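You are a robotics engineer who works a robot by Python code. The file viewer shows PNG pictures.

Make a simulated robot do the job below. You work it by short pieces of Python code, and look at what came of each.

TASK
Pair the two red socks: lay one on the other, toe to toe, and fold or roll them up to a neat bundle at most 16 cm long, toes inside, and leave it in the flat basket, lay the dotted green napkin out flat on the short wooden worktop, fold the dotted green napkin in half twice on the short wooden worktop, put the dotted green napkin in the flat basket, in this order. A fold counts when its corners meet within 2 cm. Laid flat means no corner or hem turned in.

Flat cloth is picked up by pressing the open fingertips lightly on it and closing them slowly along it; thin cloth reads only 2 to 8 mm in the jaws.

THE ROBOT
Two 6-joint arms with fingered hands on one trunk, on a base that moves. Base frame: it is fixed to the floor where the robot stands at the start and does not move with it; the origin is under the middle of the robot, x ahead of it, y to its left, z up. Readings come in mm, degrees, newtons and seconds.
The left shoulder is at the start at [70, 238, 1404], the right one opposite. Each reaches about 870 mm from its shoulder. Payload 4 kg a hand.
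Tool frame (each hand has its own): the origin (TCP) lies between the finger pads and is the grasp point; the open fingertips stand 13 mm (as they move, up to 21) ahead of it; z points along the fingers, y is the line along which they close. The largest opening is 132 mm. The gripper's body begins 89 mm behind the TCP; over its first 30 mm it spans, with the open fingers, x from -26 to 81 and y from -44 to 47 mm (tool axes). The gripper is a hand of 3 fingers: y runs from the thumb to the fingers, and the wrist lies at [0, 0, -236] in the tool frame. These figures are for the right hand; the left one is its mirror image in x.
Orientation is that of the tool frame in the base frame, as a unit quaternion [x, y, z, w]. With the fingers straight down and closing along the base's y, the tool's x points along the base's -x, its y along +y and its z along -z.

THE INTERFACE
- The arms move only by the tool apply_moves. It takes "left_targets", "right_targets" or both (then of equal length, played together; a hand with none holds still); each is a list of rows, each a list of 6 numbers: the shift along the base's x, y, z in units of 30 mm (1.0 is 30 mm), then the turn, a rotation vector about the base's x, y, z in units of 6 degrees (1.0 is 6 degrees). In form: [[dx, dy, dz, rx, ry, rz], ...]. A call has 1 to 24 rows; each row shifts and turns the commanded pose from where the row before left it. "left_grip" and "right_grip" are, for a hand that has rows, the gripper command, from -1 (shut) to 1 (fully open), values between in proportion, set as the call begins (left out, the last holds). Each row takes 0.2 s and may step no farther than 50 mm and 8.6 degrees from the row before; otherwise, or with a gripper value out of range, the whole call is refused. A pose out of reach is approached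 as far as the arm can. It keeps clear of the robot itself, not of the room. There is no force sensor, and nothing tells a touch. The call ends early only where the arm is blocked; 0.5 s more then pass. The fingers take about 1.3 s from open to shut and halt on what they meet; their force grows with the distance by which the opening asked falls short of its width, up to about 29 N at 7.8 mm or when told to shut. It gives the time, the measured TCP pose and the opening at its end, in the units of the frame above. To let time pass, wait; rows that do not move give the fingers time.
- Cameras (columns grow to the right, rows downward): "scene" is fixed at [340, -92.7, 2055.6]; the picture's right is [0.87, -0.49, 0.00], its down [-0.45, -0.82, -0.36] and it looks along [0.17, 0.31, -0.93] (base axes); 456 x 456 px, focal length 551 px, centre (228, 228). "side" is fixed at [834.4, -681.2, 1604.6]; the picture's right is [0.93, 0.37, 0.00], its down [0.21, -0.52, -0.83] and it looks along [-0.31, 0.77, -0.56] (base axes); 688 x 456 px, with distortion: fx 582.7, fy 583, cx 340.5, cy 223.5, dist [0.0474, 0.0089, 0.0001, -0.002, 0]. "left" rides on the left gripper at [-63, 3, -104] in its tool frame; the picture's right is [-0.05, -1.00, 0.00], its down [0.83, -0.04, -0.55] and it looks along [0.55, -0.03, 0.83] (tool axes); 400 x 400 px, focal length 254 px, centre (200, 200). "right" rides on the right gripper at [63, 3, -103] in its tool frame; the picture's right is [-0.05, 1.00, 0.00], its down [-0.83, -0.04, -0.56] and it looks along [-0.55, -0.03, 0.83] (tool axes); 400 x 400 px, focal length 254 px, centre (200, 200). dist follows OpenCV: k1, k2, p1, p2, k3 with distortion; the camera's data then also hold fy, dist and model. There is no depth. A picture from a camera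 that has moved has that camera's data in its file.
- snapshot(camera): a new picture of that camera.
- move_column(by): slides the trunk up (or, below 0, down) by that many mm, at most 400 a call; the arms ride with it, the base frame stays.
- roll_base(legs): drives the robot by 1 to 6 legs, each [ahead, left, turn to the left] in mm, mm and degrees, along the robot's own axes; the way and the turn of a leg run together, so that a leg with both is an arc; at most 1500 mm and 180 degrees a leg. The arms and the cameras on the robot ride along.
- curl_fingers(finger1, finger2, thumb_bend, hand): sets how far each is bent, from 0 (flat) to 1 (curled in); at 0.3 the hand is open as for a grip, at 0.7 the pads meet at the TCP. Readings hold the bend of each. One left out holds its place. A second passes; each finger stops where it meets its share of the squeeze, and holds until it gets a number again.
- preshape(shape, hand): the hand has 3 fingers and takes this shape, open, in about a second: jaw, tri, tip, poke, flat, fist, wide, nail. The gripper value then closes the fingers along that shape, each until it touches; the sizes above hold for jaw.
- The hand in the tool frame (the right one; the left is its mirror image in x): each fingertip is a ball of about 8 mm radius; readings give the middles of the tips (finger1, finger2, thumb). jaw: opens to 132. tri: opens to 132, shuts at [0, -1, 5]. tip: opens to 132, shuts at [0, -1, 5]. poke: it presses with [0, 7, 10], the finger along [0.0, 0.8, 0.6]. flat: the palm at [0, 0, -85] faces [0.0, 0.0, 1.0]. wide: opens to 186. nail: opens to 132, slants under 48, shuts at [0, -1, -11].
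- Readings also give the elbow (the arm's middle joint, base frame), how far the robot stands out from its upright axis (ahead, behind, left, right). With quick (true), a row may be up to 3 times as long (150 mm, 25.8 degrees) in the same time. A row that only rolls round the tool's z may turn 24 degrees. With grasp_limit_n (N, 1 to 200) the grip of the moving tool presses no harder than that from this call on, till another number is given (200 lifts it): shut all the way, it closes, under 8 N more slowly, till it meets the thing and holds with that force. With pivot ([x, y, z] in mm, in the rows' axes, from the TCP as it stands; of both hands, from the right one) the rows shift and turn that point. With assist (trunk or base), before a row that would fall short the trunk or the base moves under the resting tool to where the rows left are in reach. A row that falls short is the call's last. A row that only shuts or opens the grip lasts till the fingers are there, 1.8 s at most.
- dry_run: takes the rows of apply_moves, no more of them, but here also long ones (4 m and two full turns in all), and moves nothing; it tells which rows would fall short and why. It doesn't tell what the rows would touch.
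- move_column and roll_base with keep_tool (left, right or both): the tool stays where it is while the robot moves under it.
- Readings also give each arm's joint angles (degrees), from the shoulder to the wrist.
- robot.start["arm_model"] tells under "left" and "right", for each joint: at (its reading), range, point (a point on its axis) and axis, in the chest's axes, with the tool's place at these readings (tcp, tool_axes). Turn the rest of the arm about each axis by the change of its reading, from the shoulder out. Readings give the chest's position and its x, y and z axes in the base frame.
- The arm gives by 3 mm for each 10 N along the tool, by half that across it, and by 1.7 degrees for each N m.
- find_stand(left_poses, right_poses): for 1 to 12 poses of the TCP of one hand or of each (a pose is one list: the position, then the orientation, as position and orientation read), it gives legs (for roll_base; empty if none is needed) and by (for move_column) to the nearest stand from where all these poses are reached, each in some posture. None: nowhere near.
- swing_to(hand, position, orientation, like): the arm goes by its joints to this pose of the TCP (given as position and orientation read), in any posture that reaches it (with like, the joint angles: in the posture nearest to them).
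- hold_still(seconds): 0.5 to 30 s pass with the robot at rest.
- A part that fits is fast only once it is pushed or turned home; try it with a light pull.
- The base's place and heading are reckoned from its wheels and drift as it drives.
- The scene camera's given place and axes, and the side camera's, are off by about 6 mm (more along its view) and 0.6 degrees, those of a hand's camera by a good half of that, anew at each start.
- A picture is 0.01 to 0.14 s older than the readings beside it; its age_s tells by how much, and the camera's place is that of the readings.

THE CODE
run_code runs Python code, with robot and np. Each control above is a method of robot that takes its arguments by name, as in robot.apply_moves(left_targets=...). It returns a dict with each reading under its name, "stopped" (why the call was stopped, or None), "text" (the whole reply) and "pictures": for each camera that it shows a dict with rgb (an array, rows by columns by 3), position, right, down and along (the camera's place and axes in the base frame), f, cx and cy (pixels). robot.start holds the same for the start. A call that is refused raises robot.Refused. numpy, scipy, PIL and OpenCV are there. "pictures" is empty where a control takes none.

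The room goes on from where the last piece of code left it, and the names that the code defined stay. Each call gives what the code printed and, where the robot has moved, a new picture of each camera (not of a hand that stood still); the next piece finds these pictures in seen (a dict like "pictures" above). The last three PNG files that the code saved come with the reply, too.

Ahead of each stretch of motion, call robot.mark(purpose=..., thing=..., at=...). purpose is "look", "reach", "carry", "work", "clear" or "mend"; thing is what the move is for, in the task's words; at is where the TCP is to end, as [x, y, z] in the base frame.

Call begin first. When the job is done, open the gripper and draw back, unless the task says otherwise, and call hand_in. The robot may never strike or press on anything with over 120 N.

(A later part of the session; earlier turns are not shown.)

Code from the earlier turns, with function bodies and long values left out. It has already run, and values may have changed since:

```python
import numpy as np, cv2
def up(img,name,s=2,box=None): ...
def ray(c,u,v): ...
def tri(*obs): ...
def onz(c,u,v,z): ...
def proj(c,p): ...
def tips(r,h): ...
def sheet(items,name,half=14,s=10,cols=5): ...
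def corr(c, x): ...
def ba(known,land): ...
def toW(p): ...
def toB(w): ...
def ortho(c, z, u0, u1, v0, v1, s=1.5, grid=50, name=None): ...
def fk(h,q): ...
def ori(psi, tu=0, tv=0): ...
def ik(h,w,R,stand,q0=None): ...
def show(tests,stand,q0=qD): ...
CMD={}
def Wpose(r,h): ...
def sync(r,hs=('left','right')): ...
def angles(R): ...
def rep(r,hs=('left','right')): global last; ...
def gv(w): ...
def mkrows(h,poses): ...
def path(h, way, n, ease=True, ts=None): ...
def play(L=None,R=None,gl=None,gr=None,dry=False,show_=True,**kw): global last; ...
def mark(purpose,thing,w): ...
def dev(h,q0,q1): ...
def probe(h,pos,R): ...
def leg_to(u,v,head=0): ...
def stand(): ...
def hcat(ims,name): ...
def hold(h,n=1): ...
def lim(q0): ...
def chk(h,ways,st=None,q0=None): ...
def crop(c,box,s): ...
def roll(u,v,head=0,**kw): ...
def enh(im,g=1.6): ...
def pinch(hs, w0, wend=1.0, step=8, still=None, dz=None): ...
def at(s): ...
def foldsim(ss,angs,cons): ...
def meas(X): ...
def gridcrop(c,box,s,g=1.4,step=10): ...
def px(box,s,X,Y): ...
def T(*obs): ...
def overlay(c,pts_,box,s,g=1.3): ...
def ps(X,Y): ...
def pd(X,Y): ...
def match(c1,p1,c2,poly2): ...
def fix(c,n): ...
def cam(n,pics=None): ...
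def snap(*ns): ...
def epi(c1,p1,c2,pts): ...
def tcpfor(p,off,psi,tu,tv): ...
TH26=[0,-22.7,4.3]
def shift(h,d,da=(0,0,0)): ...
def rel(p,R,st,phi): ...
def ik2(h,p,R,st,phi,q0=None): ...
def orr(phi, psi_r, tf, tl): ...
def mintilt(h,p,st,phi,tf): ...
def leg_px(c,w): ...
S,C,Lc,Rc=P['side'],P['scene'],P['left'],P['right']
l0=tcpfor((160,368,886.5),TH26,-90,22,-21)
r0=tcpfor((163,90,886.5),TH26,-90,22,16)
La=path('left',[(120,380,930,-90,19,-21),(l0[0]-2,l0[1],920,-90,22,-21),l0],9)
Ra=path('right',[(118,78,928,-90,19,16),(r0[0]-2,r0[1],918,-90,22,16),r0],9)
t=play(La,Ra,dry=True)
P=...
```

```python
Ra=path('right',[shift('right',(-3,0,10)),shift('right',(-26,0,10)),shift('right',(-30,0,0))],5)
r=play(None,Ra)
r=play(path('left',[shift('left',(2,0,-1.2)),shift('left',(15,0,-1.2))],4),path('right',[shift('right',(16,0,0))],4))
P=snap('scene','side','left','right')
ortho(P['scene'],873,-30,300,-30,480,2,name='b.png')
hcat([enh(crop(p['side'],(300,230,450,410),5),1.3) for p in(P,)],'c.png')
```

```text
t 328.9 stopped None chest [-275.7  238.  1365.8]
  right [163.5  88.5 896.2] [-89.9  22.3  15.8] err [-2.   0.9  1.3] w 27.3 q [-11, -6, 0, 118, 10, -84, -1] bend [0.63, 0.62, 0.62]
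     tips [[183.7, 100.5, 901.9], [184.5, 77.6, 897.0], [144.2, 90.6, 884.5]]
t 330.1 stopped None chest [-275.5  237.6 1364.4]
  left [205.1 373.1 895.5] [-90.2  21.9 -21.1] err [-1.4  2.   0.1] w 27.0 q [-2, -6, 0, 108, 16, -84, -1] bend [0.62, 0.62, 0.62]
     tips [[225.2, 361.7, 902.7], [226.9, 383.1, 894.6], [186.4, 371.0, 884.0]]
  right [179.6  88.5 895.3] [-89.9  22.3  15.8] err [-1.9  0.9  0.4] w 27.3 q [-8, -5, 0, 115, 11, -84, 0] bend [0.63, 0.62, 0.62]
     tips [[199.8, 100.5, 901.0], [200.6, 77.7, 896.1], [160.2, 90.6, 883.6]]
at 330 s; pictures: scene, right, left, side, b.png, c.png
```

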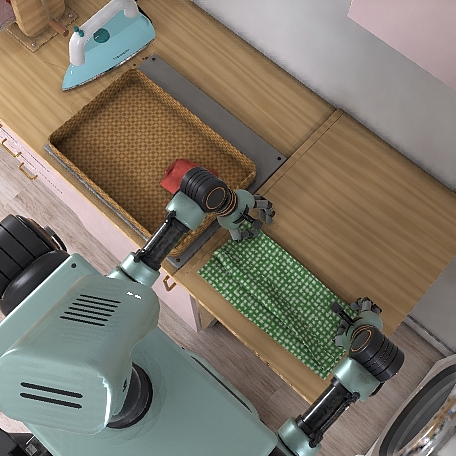

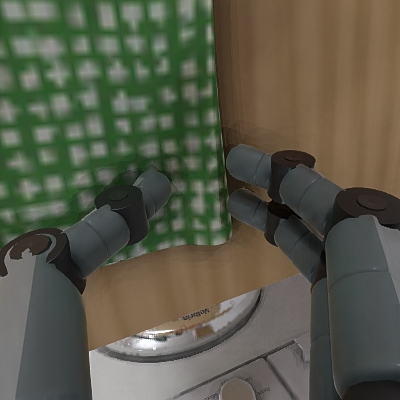

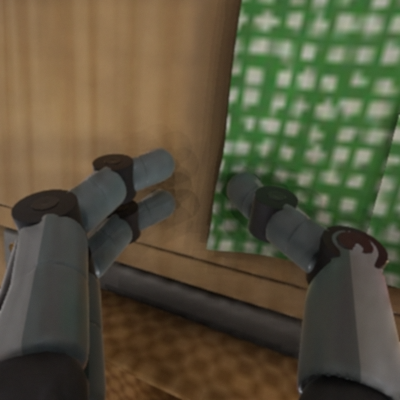

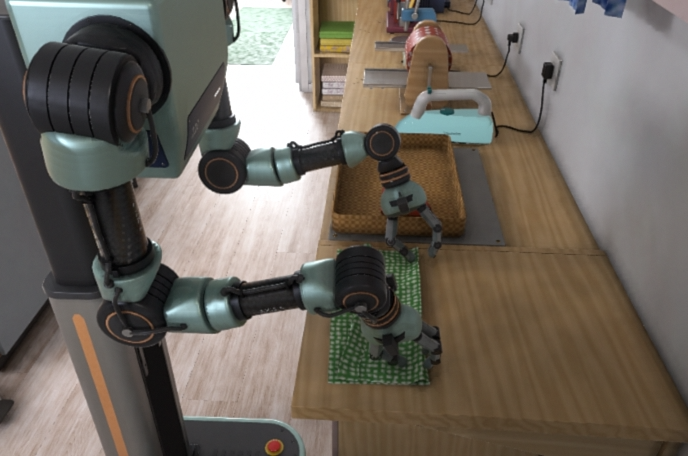

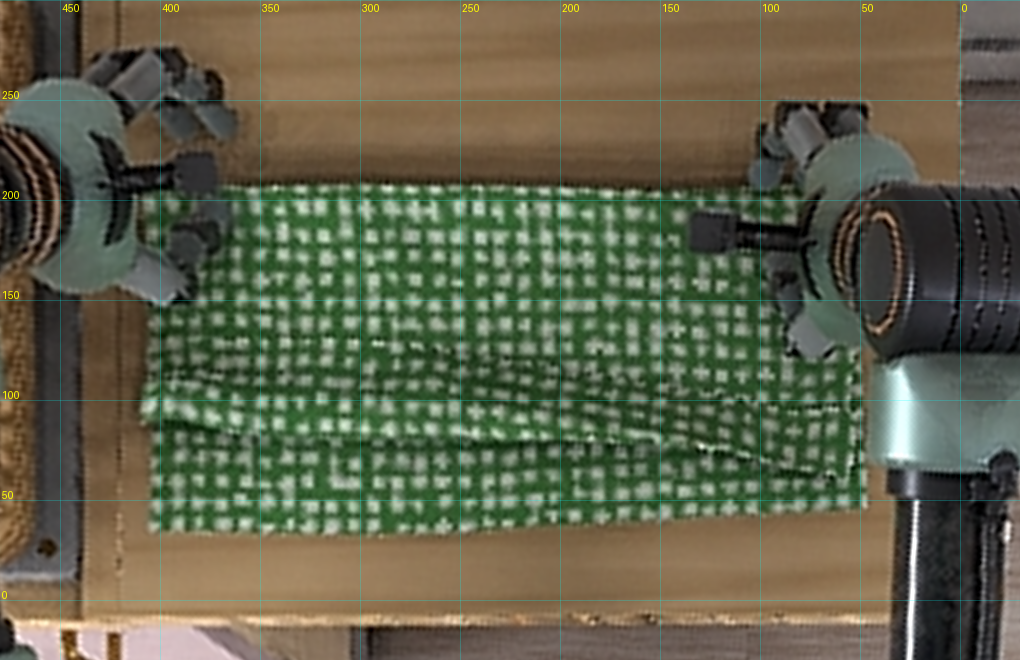

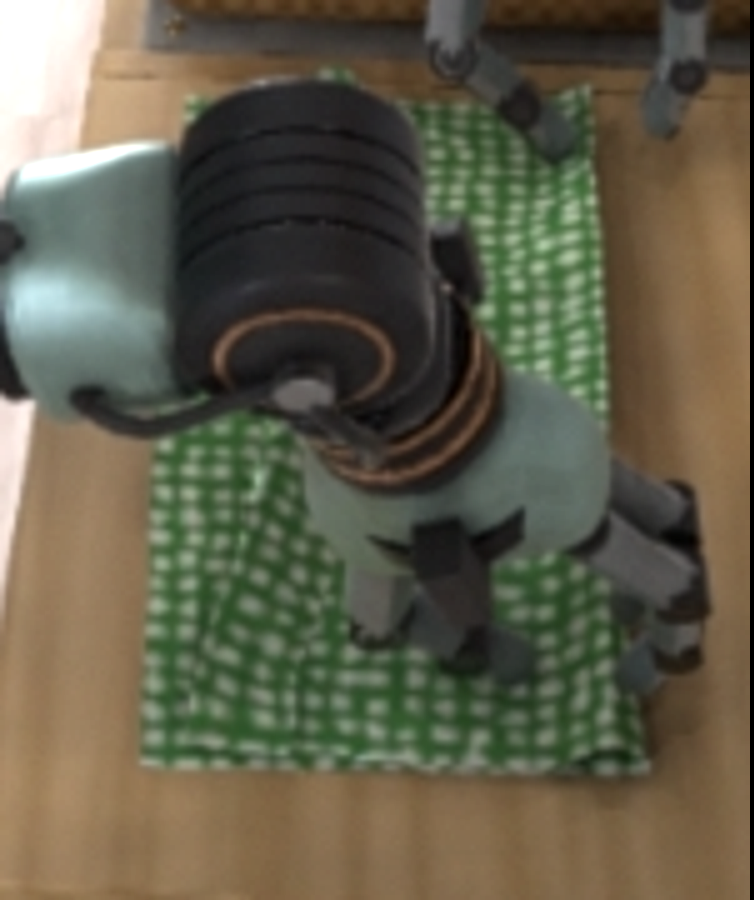

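```python
def span_pose(h,th,w,zf,psi,tv):
    # pose with the thumb tip at th and the lower finger's middle at height zf, opening w
    best=None
    for tu in np.arange(-10,20,.1):
        R=ori(psi,tu,tv);p=np.array(th,float)-R.apply([0,-(w/2+9),4.2])
        z=min((p+R.apply([x,w/2+8,5.5]))[2] for x in(-12,12))
        if best is None or abs(z-zf)<best[0]: best=(abs(z-zf),(*[float(x) for x in p.round(1)],psi,round(float(tu),1),tv))
    return best[1]
w0=span_pose('right',(55,96,880.3),56,882,-88,17);print(w0);chk('right',[w0,span_pose('right',(55,96,880.3),86,882,-88,17)])
up=lambda w,d:(w[0],w[1],w[2]+d)+tuple(w[3:])
Ra=path('right',[shift('right',(-3,0,12)),(135,91,925,-89,14,17),up(w0,24),up(w0,6)],9)
La=path('left',[shift('left',(9,0,-0.5))],3)
t=play(La,Ra,dry=True)
if 'every row' in t['text']:
    mark('mend','dotted green napkin',w0)
    r=play(La,Ra,gr=56)
    P=snap('scene','side','left','right')
    im=gridcrop(P['right'],(60,100,340,260),4);im.save('a.png')
    print(leg_px(P['right'],[(46,96,874),(53,96,874),(66,96,878),(100,96,880)]))
    ortho(P['scene'],873,-30,300,-30,480,2,name='b.png')
```

```text
(91.5, 95.6, 887.5, -88, 4.5, 17)
  right (91.5, 95.6, 887.5, -88, 4.5, 17) [  -9.   -7.    0.  117.   11. -103.   -0.] err 0.0 roll margin 2.3 elbow [-236.   40. 1046.]
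  right (106.7, 96.1, 887.5, -88, 3.0, 17) [  -6.   -6.    0.  113.   11. -105.    0.] err 0.0 roll margin 2.8 elbow [-215.   38. 1045.]
every row is in reach
left fingertips at the last pose, as now bent (base frame): [[661.0, 259.0, 903.0], [656.0, 281.0, 894.0], [621.0, 255.0, 884.0]]
right fingertips at the last pose, as now bent (base frame): [[618.0, -18.0, 894.0], [627.0, -39.0, 887.0], [583.0, -43.0, 888.0]]
t 332.2 stopped None chest [-275.9  237.5 1364.5]
  left [213.1 372.6 895.4] [-90.2  21.9 -21.1] err [-2.4  1.5  0.5] w 27.0 q [-1, -6, 0, 106, 16, -84, -1] bend [0.62, 0.62, 0.62]
     tips [[233.2, 361.1, 902.6], [235.0, 382.6, 894.5], [194.5, 370.4, 883.9]]
  right [ 91.2  95.2 893.3] [-88.    4.6  16.8] err [-0.3 -0.4 -0.2] w 56.0 q [-12, -7, 0, 120, 11, -104, 0] bend [0.53, 0.53, 0.53]
     tips [[127.0, 109.3, 895.0], [128.6, 86.2, 887.8], [55.2, 96.4, 886.3]]
[[112.8 176.5]
 [126.1 175.8]
 [149.8 176. ]
 [214.3 173.2]]
at 332 s; pictures: scene, right, left, side, a.png, b.png
```

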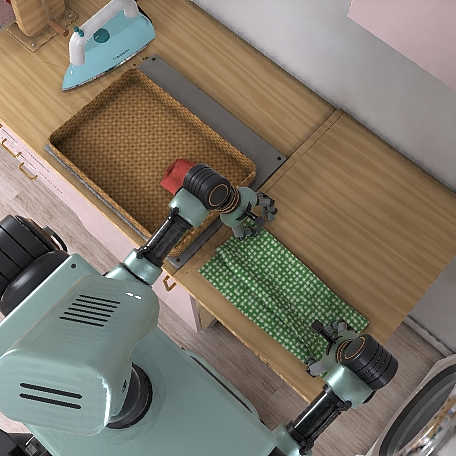

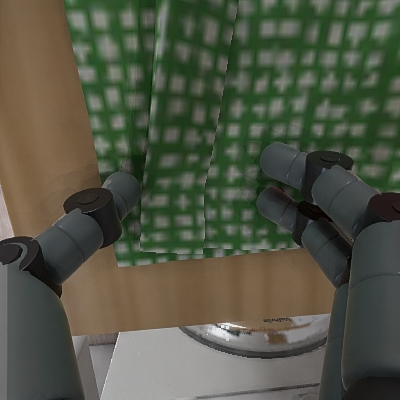

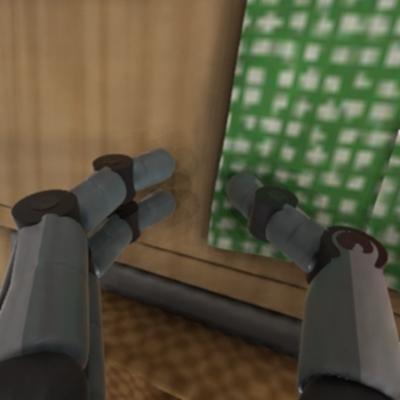

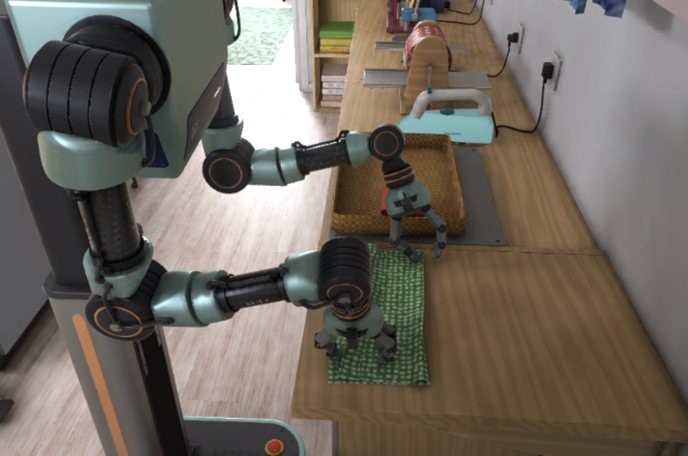

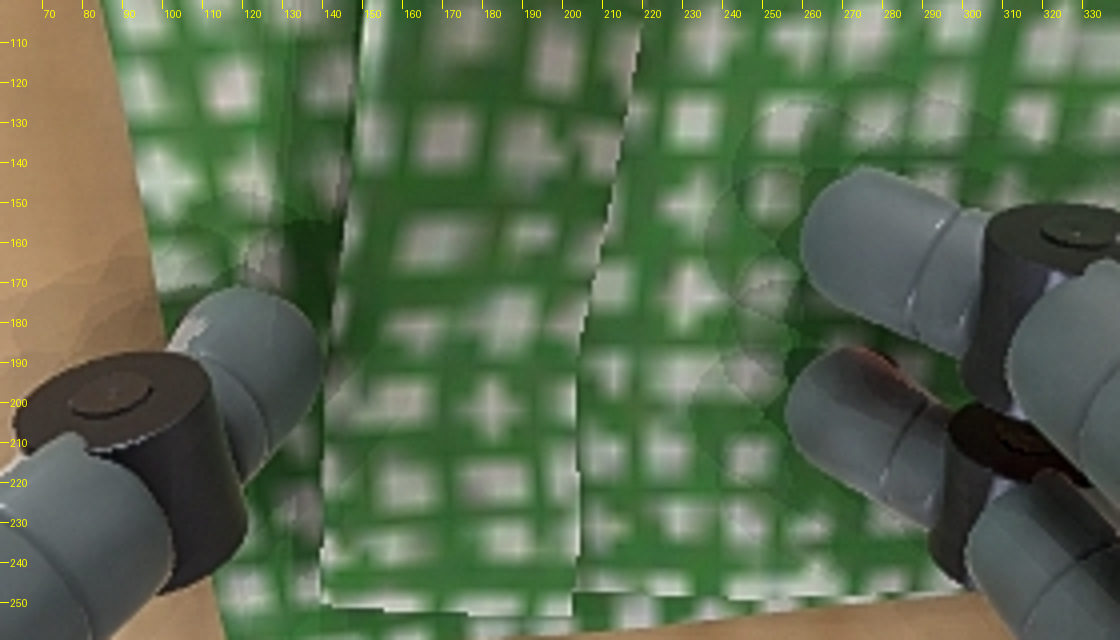

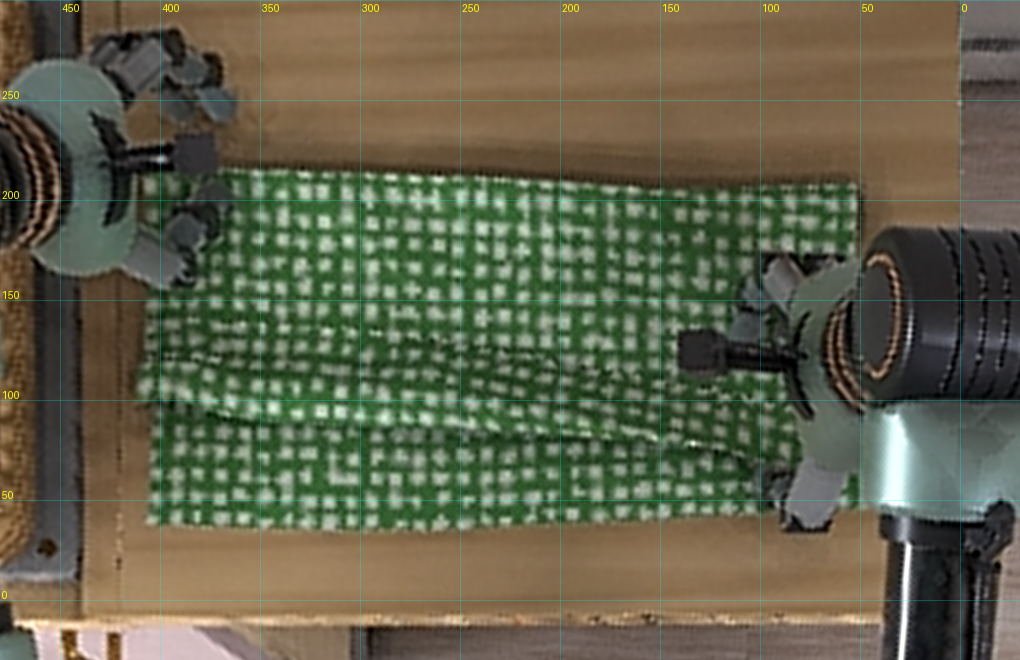

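```python
th=(52,96,880.3)
r=play(None,path('right',[span_pose('right',th,56,882,-88,17)],2))
for w in (64,72,80):
    r=play(None,path('right',[span_pose('right',th,w,882,-88,17)],1),gr=w,show_=False)
rep(r,['right'])
P=snap('scene','side','left','right')
gridcrop(P['right'],(40,60,400,300),3).save('a.png')
ortho(P['scene'],873,-30,300,-30,480,2,name='b.png')
hcat([enh(crop(p['side'],(300,230,450,410),5),1.3) for p in(P,)],'c.png')
```

```text
t 333.0 stopped None chest [-276.4  238.1 1364.2]
  right [ 87.8  95.  889.2] [-88.    4.6  16.8] err [-0.7 -0.6  1.7] w 55.6 q [-12, -7, 0, 120, 11, -103, 0] bend [0.53, 0.53, 0.53]
     tips [[123.6, 109.2, 890.9], [125.2, 86.0, 883.7], [52.9, 94.9, 882.8]]
t 335.0 stopped None chest [-276.4  238.6 1366. ]
  right [ 99.   96.  888.6] [-88.2   3.2  17. ] err [-1.6 -0.   1. ] w 80.5 q [-9, -6, 0, 117, 11, -105, 1] bend [0.46, 0.46, 0.44]
     tips [[146.1, 110.8, 890.9], [146.4, 87.1, 883.0], [46.5, 96.0, 881.1]]
at 335 s; pictures: scene, right, side, a.png, b.png, c.png
```

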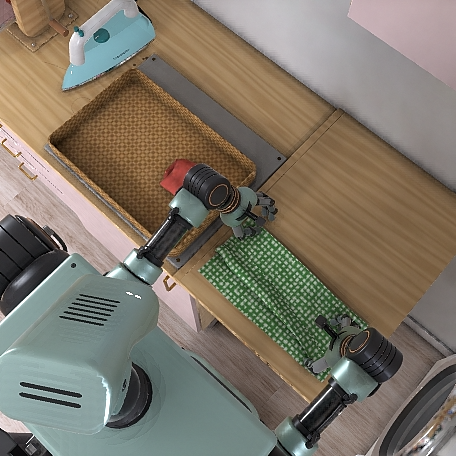

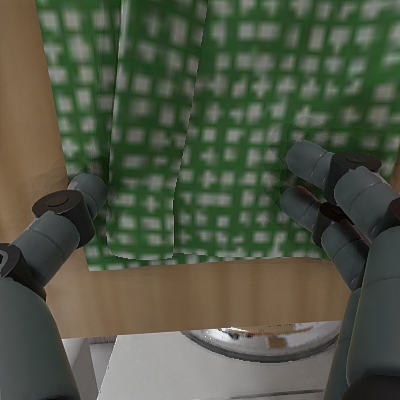

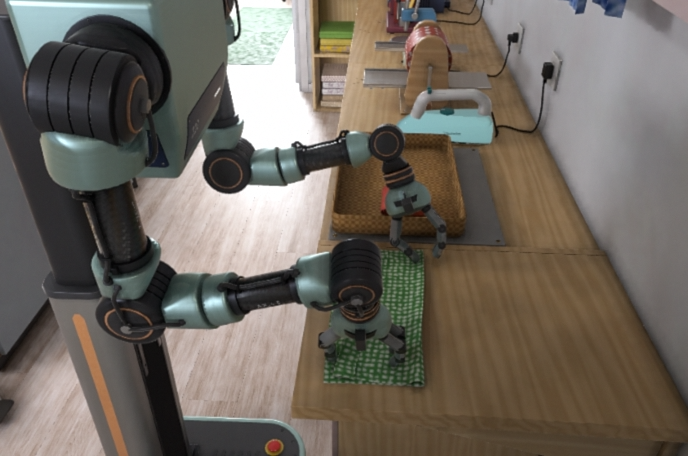

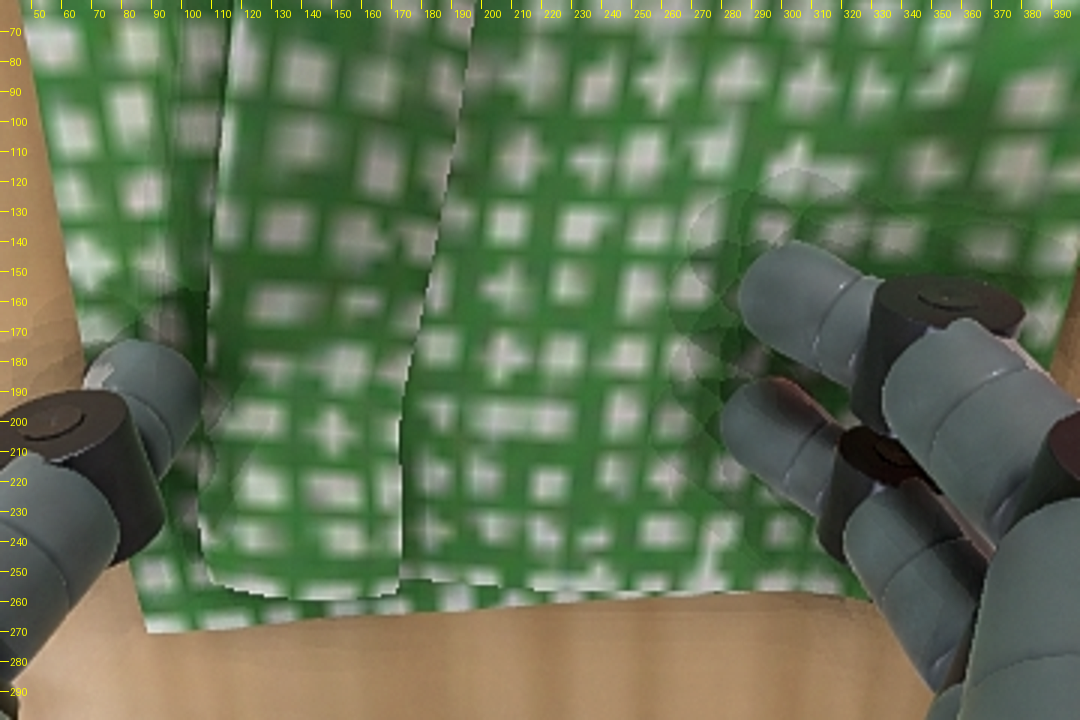

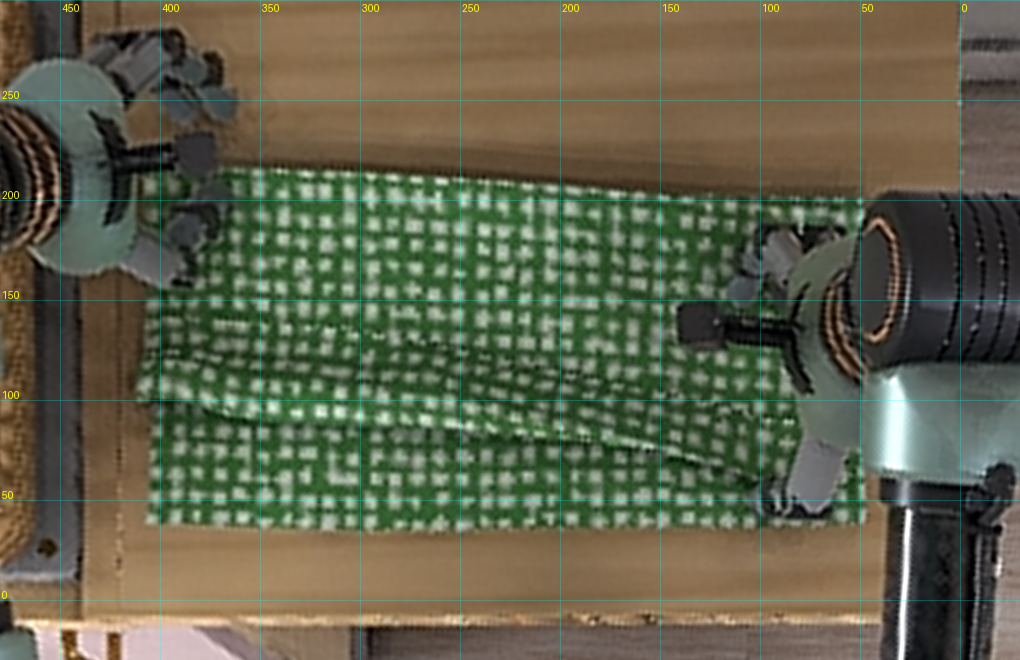

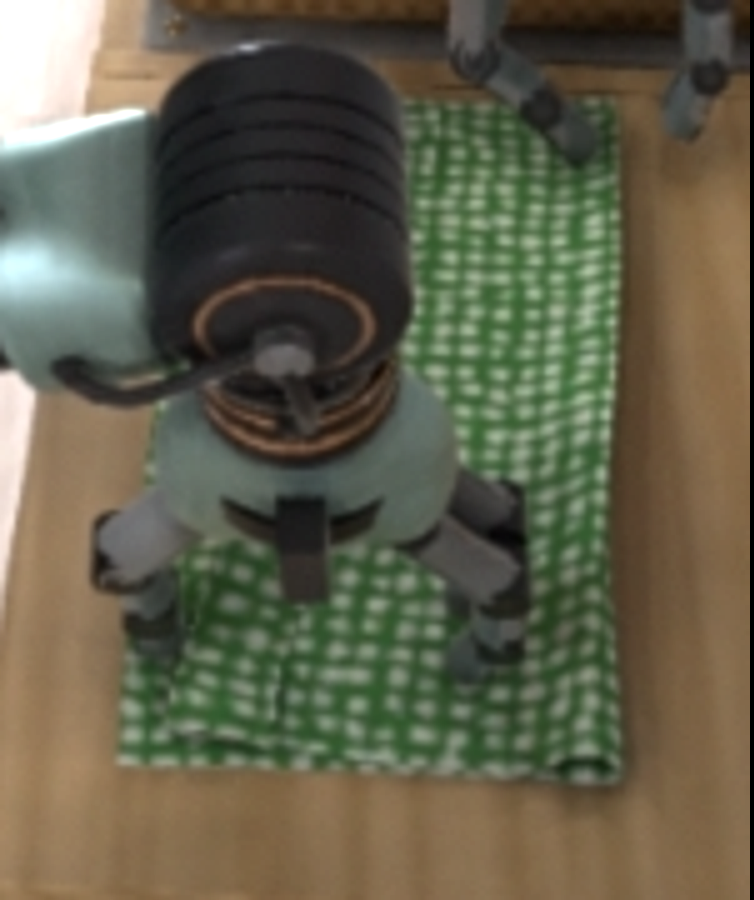

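```python
th=(51,96,880.6)
r=play(None,path('right',[span_pose('right',th,80,879.8,-88,17)],1))
for i,w in enumerate((86,92,98)):
    r=play(None,path('right',[span_pose('right',(th[0]+1.5*(i+1),96,880.6),w,879.8,-88,17)],1),gr=w,show_=False)
rep(r,['right'])
P=snap('scene','side','left','right')
gridcrop(P['right'],(20,60,400,300),3).save('a.png')
ortho(P['scene'],873,-30,300,-30,480,2,name='b.png')
hcat([enh(crop(p['side'],(300,230,450,410),5),1.3) for p in(P,)],'c.png')
```

```text
t 335.7 stopped None chest [-277.1  238.7 1366. ]
  right [ 98.2  95.  887.7] [-87.9   1.8  17.1] err [-1.6 -1.2  1.1] w 80.6 q [-8, -6, 0, 116, 12, -106, 1] bend [0.46, 0.46, 0.45]
     tips [[145.3, 110.3, 889.0], [146.9, 87.0, 880.8], [45.4, 95.0, 882.4]]
t 337.8 stopped None chest [-276.1  237.4 1365.4]
  right [112.1  97.  887. ] [-87.8   1.3  16.6] err [-1.2  0.5  0.4] w 97.1 q [-5, -6, 0, 113, 11, -106, 1] bend [0.41, 0.39, 0.41]
     tips [[167.6, 112.1, 887.9], [171.8, 88.4, 881.6], [51.8, 96.2, 882.1]]
at 338 s; pictures: scene, right, side, a.png, b.png, c.png
```

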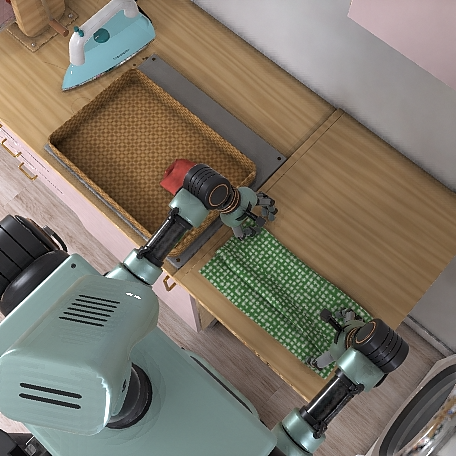

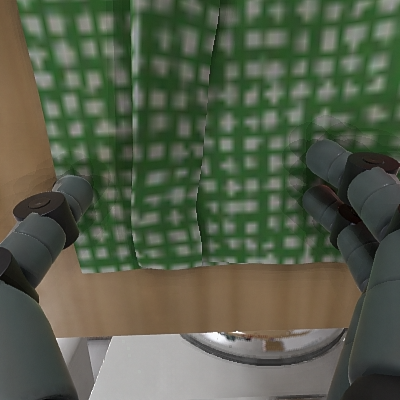

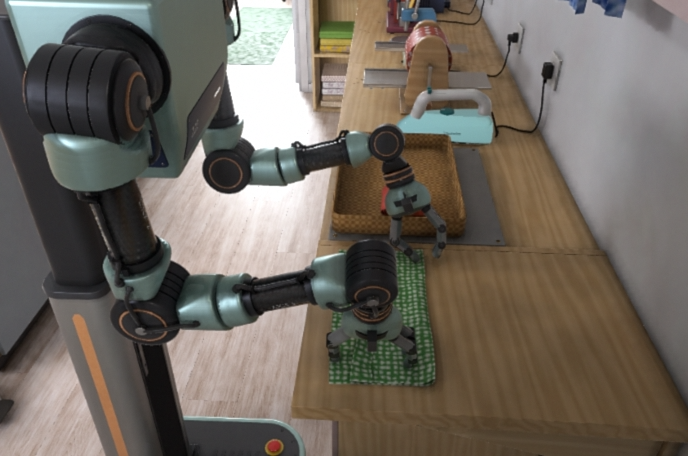

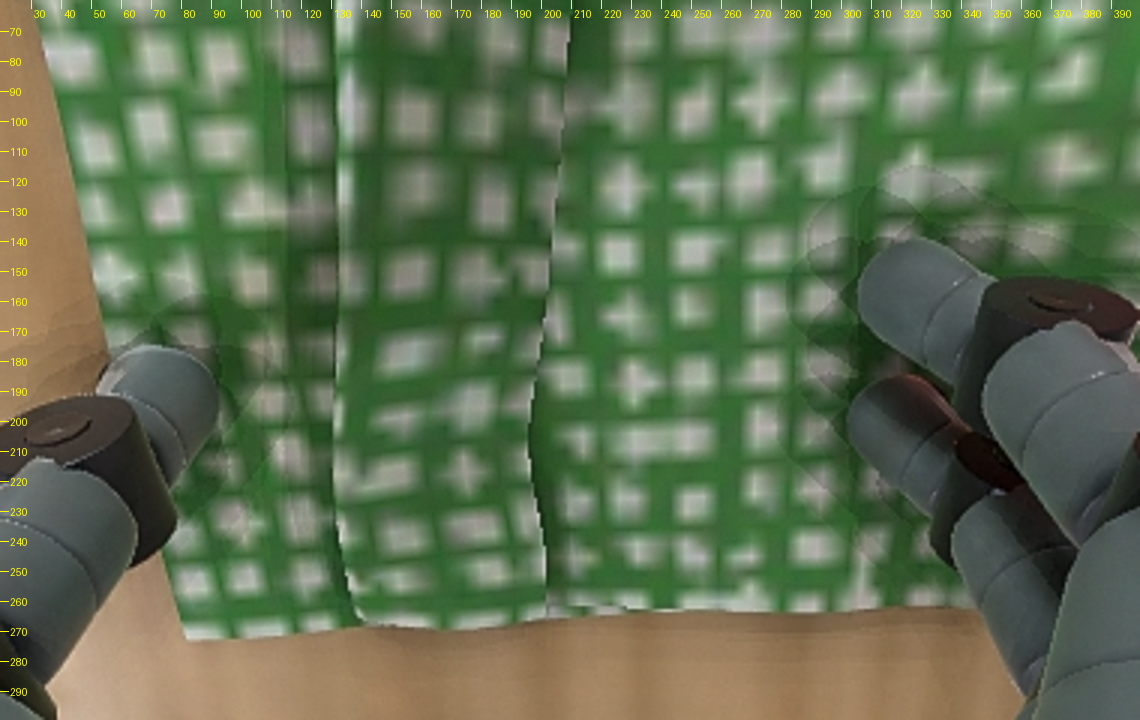

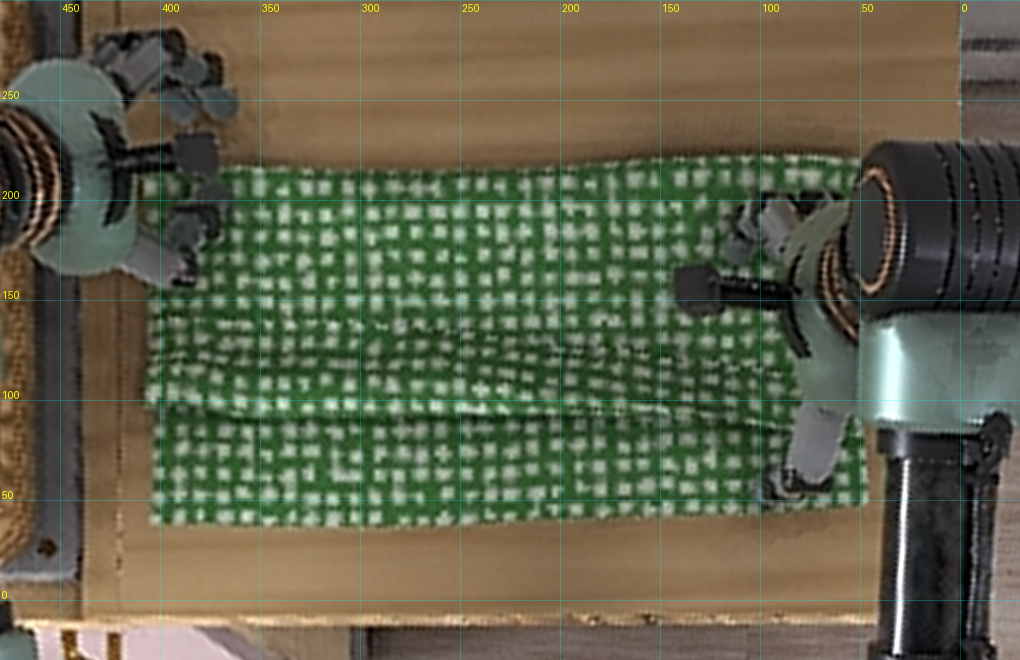

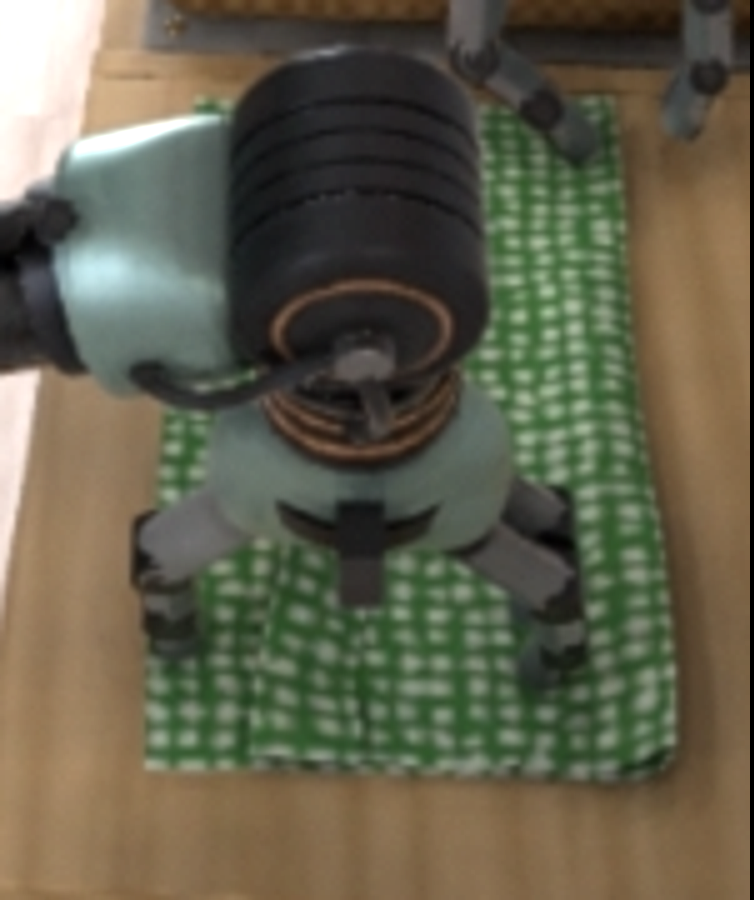

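```python
THW=[0,-74.5,4]
e0=tcpfor((106,425,890),THW,-90,12,-38);e1=tcpfor((104,385,886),THW,-90,14,-42);e2=tcpfor((100,320,886),THW,-90,24,-46);e3=tcpfor((100,255,886),THW,-90,26,-56)
chk('left',[e0,e1,e2,e3])
for e in(e0,e1,e2,e3):
    R=ori(*e[3:]);print(e,'axis',R.apply([0,0,1]).round(2),'fingers',[(np.array(e[:3])+R.apply([x,74,5])).round(0).tolist() for x in(-12,12)],'wrist',(np.array(e[:3])+R.apply([0,0,-236])).round(0),'body low',(np.array(e[:3])+R.apply([26,-44,-89])).round(0),'thumb knuckle',(np.array(e[:3])+R.apply([12,-84,-55])).round(0))
hcat([gridcrop(P['scene'],(195,225,255,285),14,1.3,5)],'a.png')
```

```text
left (178.2, 432.4, 907.4, -90, 12, -38) [  0.  20.   0. 100.  57. -84.   5.] err 0.0 roll margin 28.5 elbow [-183.  585. 1064.]
  left (175.5, 394.0, 905.3, -90, 14, -42) [ -2.  14.   0. 101.  56. -82.   3.] err 0.0 roll margin 23.4 elbow [-193.  558. 1055.]
  left (166.9, 334.5, 915.6, -90, 24, -46) [ -9.   5.   0. 107.  51. -73.  -2.] err 0.0 roll margin 13.8 elbow [-236.  505. 1046.]
  left (166.1, 273.2, 915.5, -90, 26, -56) [-10.  -3.   0. 102.  56. -70. -11.] err 0.0 roll margin 5.7 elbow [-238.  460. 1045.]
(178.2, 432.4, 907.4, -90, 12, -38) axis [ 0.2 -0.6 -0.8] fingers [[251.0, 425.0, 925.0], [252.0, 444.0, 911.0]] wrist [ 133.  577. 1089.] body low [120. 504. 951.] thumb knuckle [ 86. 470. 926.]
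(175.5, 394.0, 905.3, -90, 14, -42) axis [ 0.2 -0.7 -0.7] fingers [[247.0, 388.0, 926.0], [250.0, 406.0, 910.0]] wrist [ 123.  550. 1074.] body low [115. 469. 942.] thumb knuckle [ 83. 432. 918.]
(166.9, 334.5, 915.6, -90, 24, -46) axis [ 0.4 -0.7 -0.6] fingers [[235.0, 334.0, 948.0], [239.0, 351.0, 931.0]] wrist [  81.  499. 1061.] body low [ 98. 408. 936.] thumb knuckle [ 72. 368. 911.]
(166.1, 273.2, 915.5, -90, 26, -56) axis [ 0.4 -0.8 -0.5] fingers [[233.0, 277.0, 950.0], [237.0, 291.0, 931.0]] wrist [  79.  462. 1027.] body low [ 98. 350. 921.] thumb knuckle [ 72. 307. 901.]
at 338 s; pictures: a.png
```

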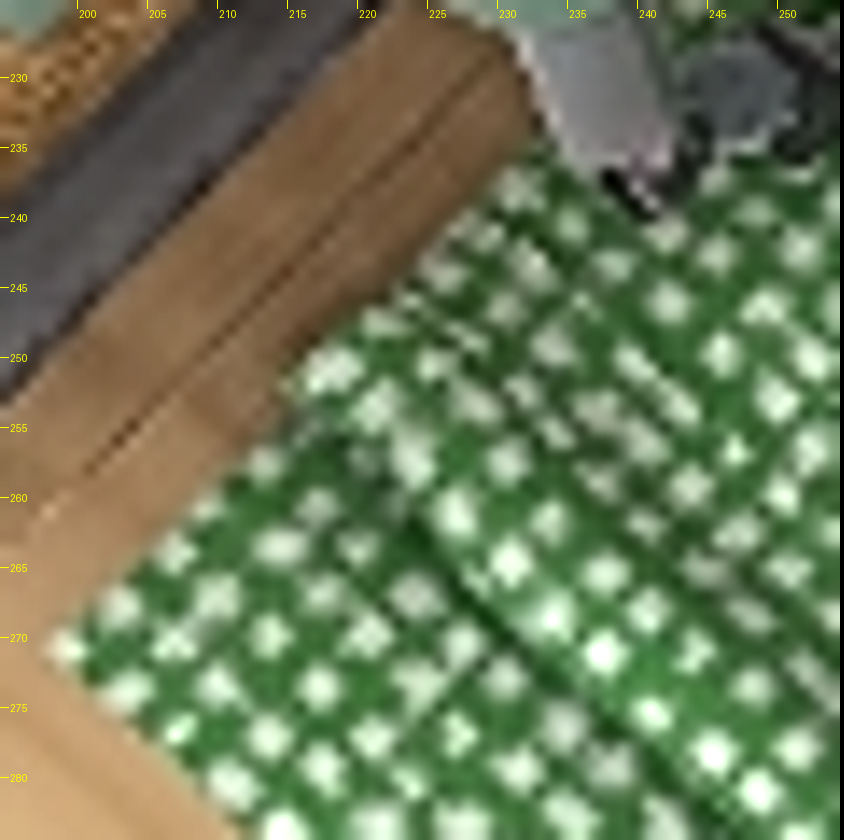

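```python
e0=tcpfor((103,419,892),THW,-90,14,-27)
La=path('left',[shift('left',(-2,2,20)),(195,405,945,-90,18,-24),up(e0,22),e0],10)
t=play(La,None,dry=True)
if 'every row' in t['text']:
    mark('mend','dotted green napkin',e0)
    r=play(La,None,gl=132)
    P=snap('scene','side','left')
    im=gridcrop(P['left'],(200,80,400,260),5);im.save('a.png')
    print(leg_px(P['left'],[(92,402,889),(107,402,894),(131,402,876),(103,419,892)]))
    hcat([enh(crop(P['side'],(320,200,460,290),8),1.3)],'c.png')
```

```text
every row is in reach
left fingertips at the last pose, as now bent (base frame): [[606.0, 298.0, 919.0], [601.0, 319.0, 909.0], [564.0, 294.0, 905.0]]
t 340.3 stopped None chest [-276.3  238.  1365.5]
  left [171.1 426.1 913. ] [-90.1  14.3 -27.4] err [-3.3  1.1  0.2] w 131.5 q [-2, 12, 0, 110, 39, -90, 7] bend [0.3, 0.3, 0.3]
     tips [[243.6, 417.1, 931.5], [245.0, 439.0, 921.2], [97.6, 419.6, 891.5]]
[[366.5 161.6]
 [337.8 158.3]
 [284.1 156.7]
 [339.5 192.6]]
at 340 s; pictures: scene, left, side, a.png, c.png
```

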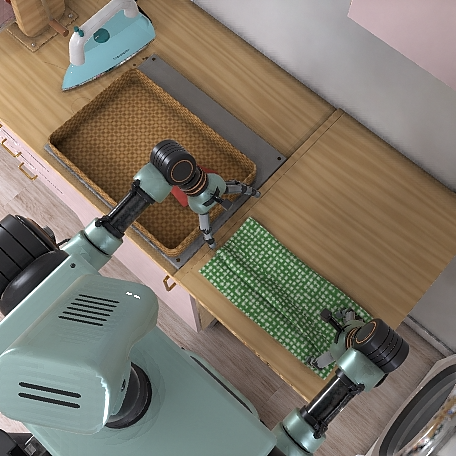

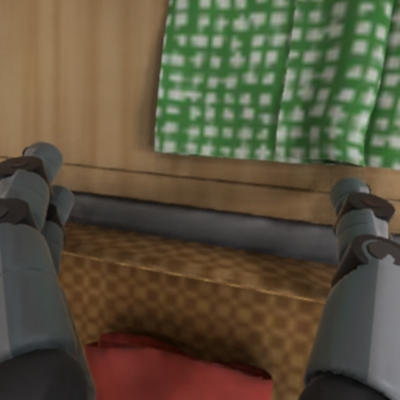

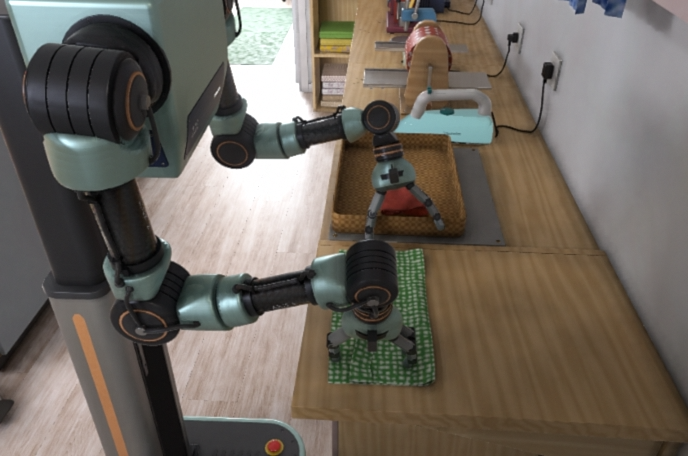

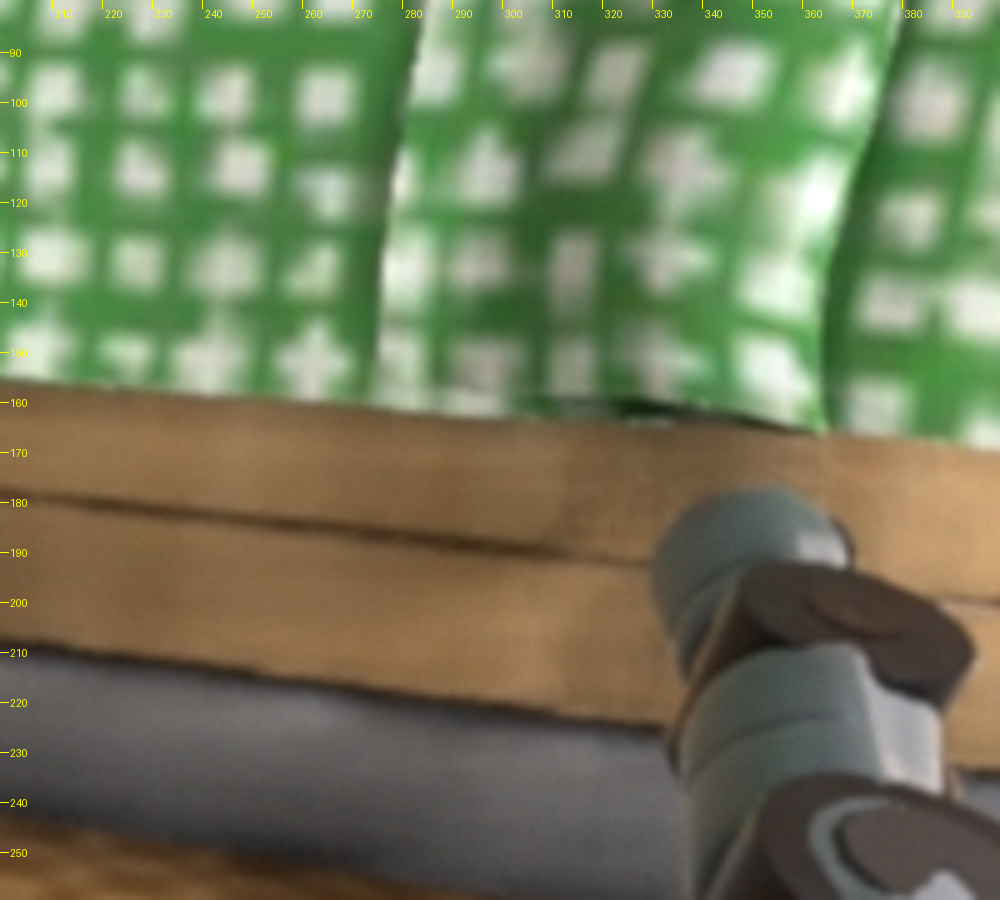

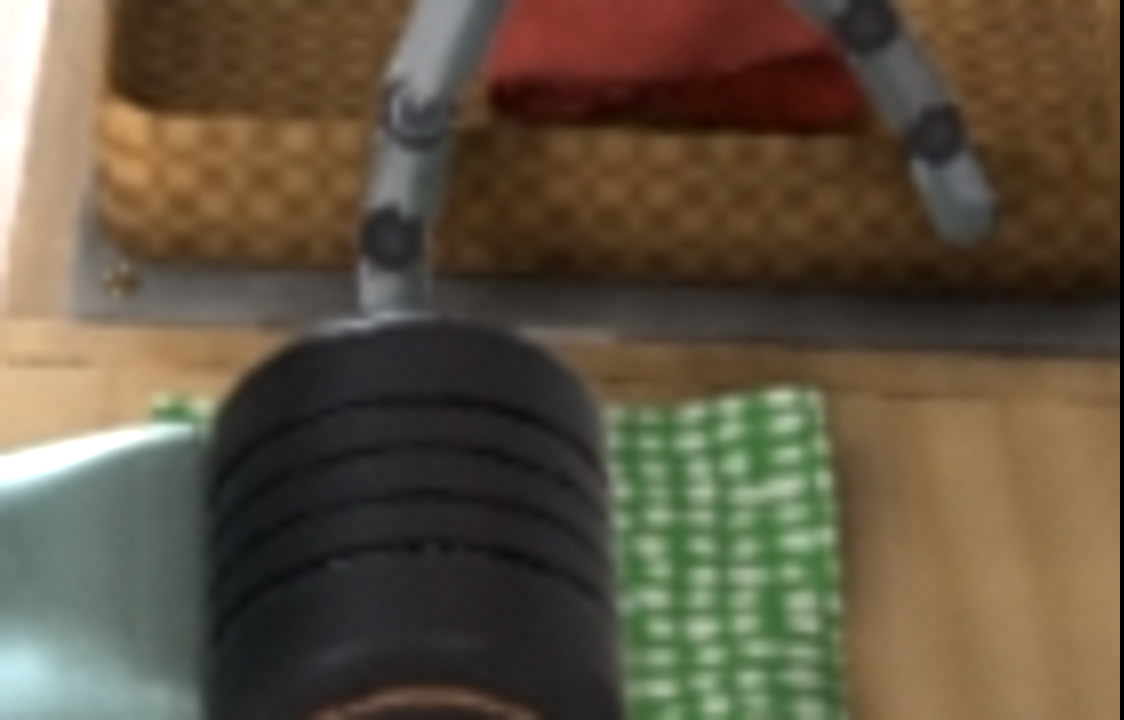

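```python
THO=[0,-76.5,4]
def thp(u,v,z,tu,tv): 
    w=tcpfor((u+3,v-.5,z),THO,-90,tu,tv);return w
ws=[thp(104.5,414,886,14,-33),thp(104.5,402,885.3,14,-40),thp(105,395,895,14,-45),thp(105,385,886,14,-46),thp(104,378,897,15,-47),thp(103,366,886,16,-47)]
La=[];sv=dict(CMD)
for w,n in zip(ws,(2,3,2,2,2,2)):
    La+=path('left',[w],n,ease=False);CMD['left']=La[-1]
CMD.update(sv)
t=play(La,None,dry=True)
if 'every row' in t['text']:
    mark('mend','dotted green napkin',ws[-1])
    r=play(La,None)
    P=snap('scene','side','left')
    im=gridcrop(P['left'],(200,40,400,260),4);im.save('a.png')
    ortho(P['scene'],873,-30,300,-30,480,2,name='b.png')
```

```text
every row is in reach
left fingertips at the last pose, as now bent (base frame): [[671.0, 276.0, 932.0], [668.0, 292.0, 914.0], [536.0, 225.0, 886.0]]
t 343.4 stopped None chest [-276.2  237.9 1365.5]
  left [177.9 377.4 906.8] [-89.9  16.2 -47.3] err [-0.8  0.8 -0.6] w 131.5 q [-3, 13, 0, 100, 60, -79, 0] bend [0.3, 0.3, 0.3]
     tips [[249.4, 373.3, 930.5], [252.0, 390.5, 913.4], [105.0, 365.8, 885.6]]
at 344 s; pictures: scene, left, side, a.png, b.png
```

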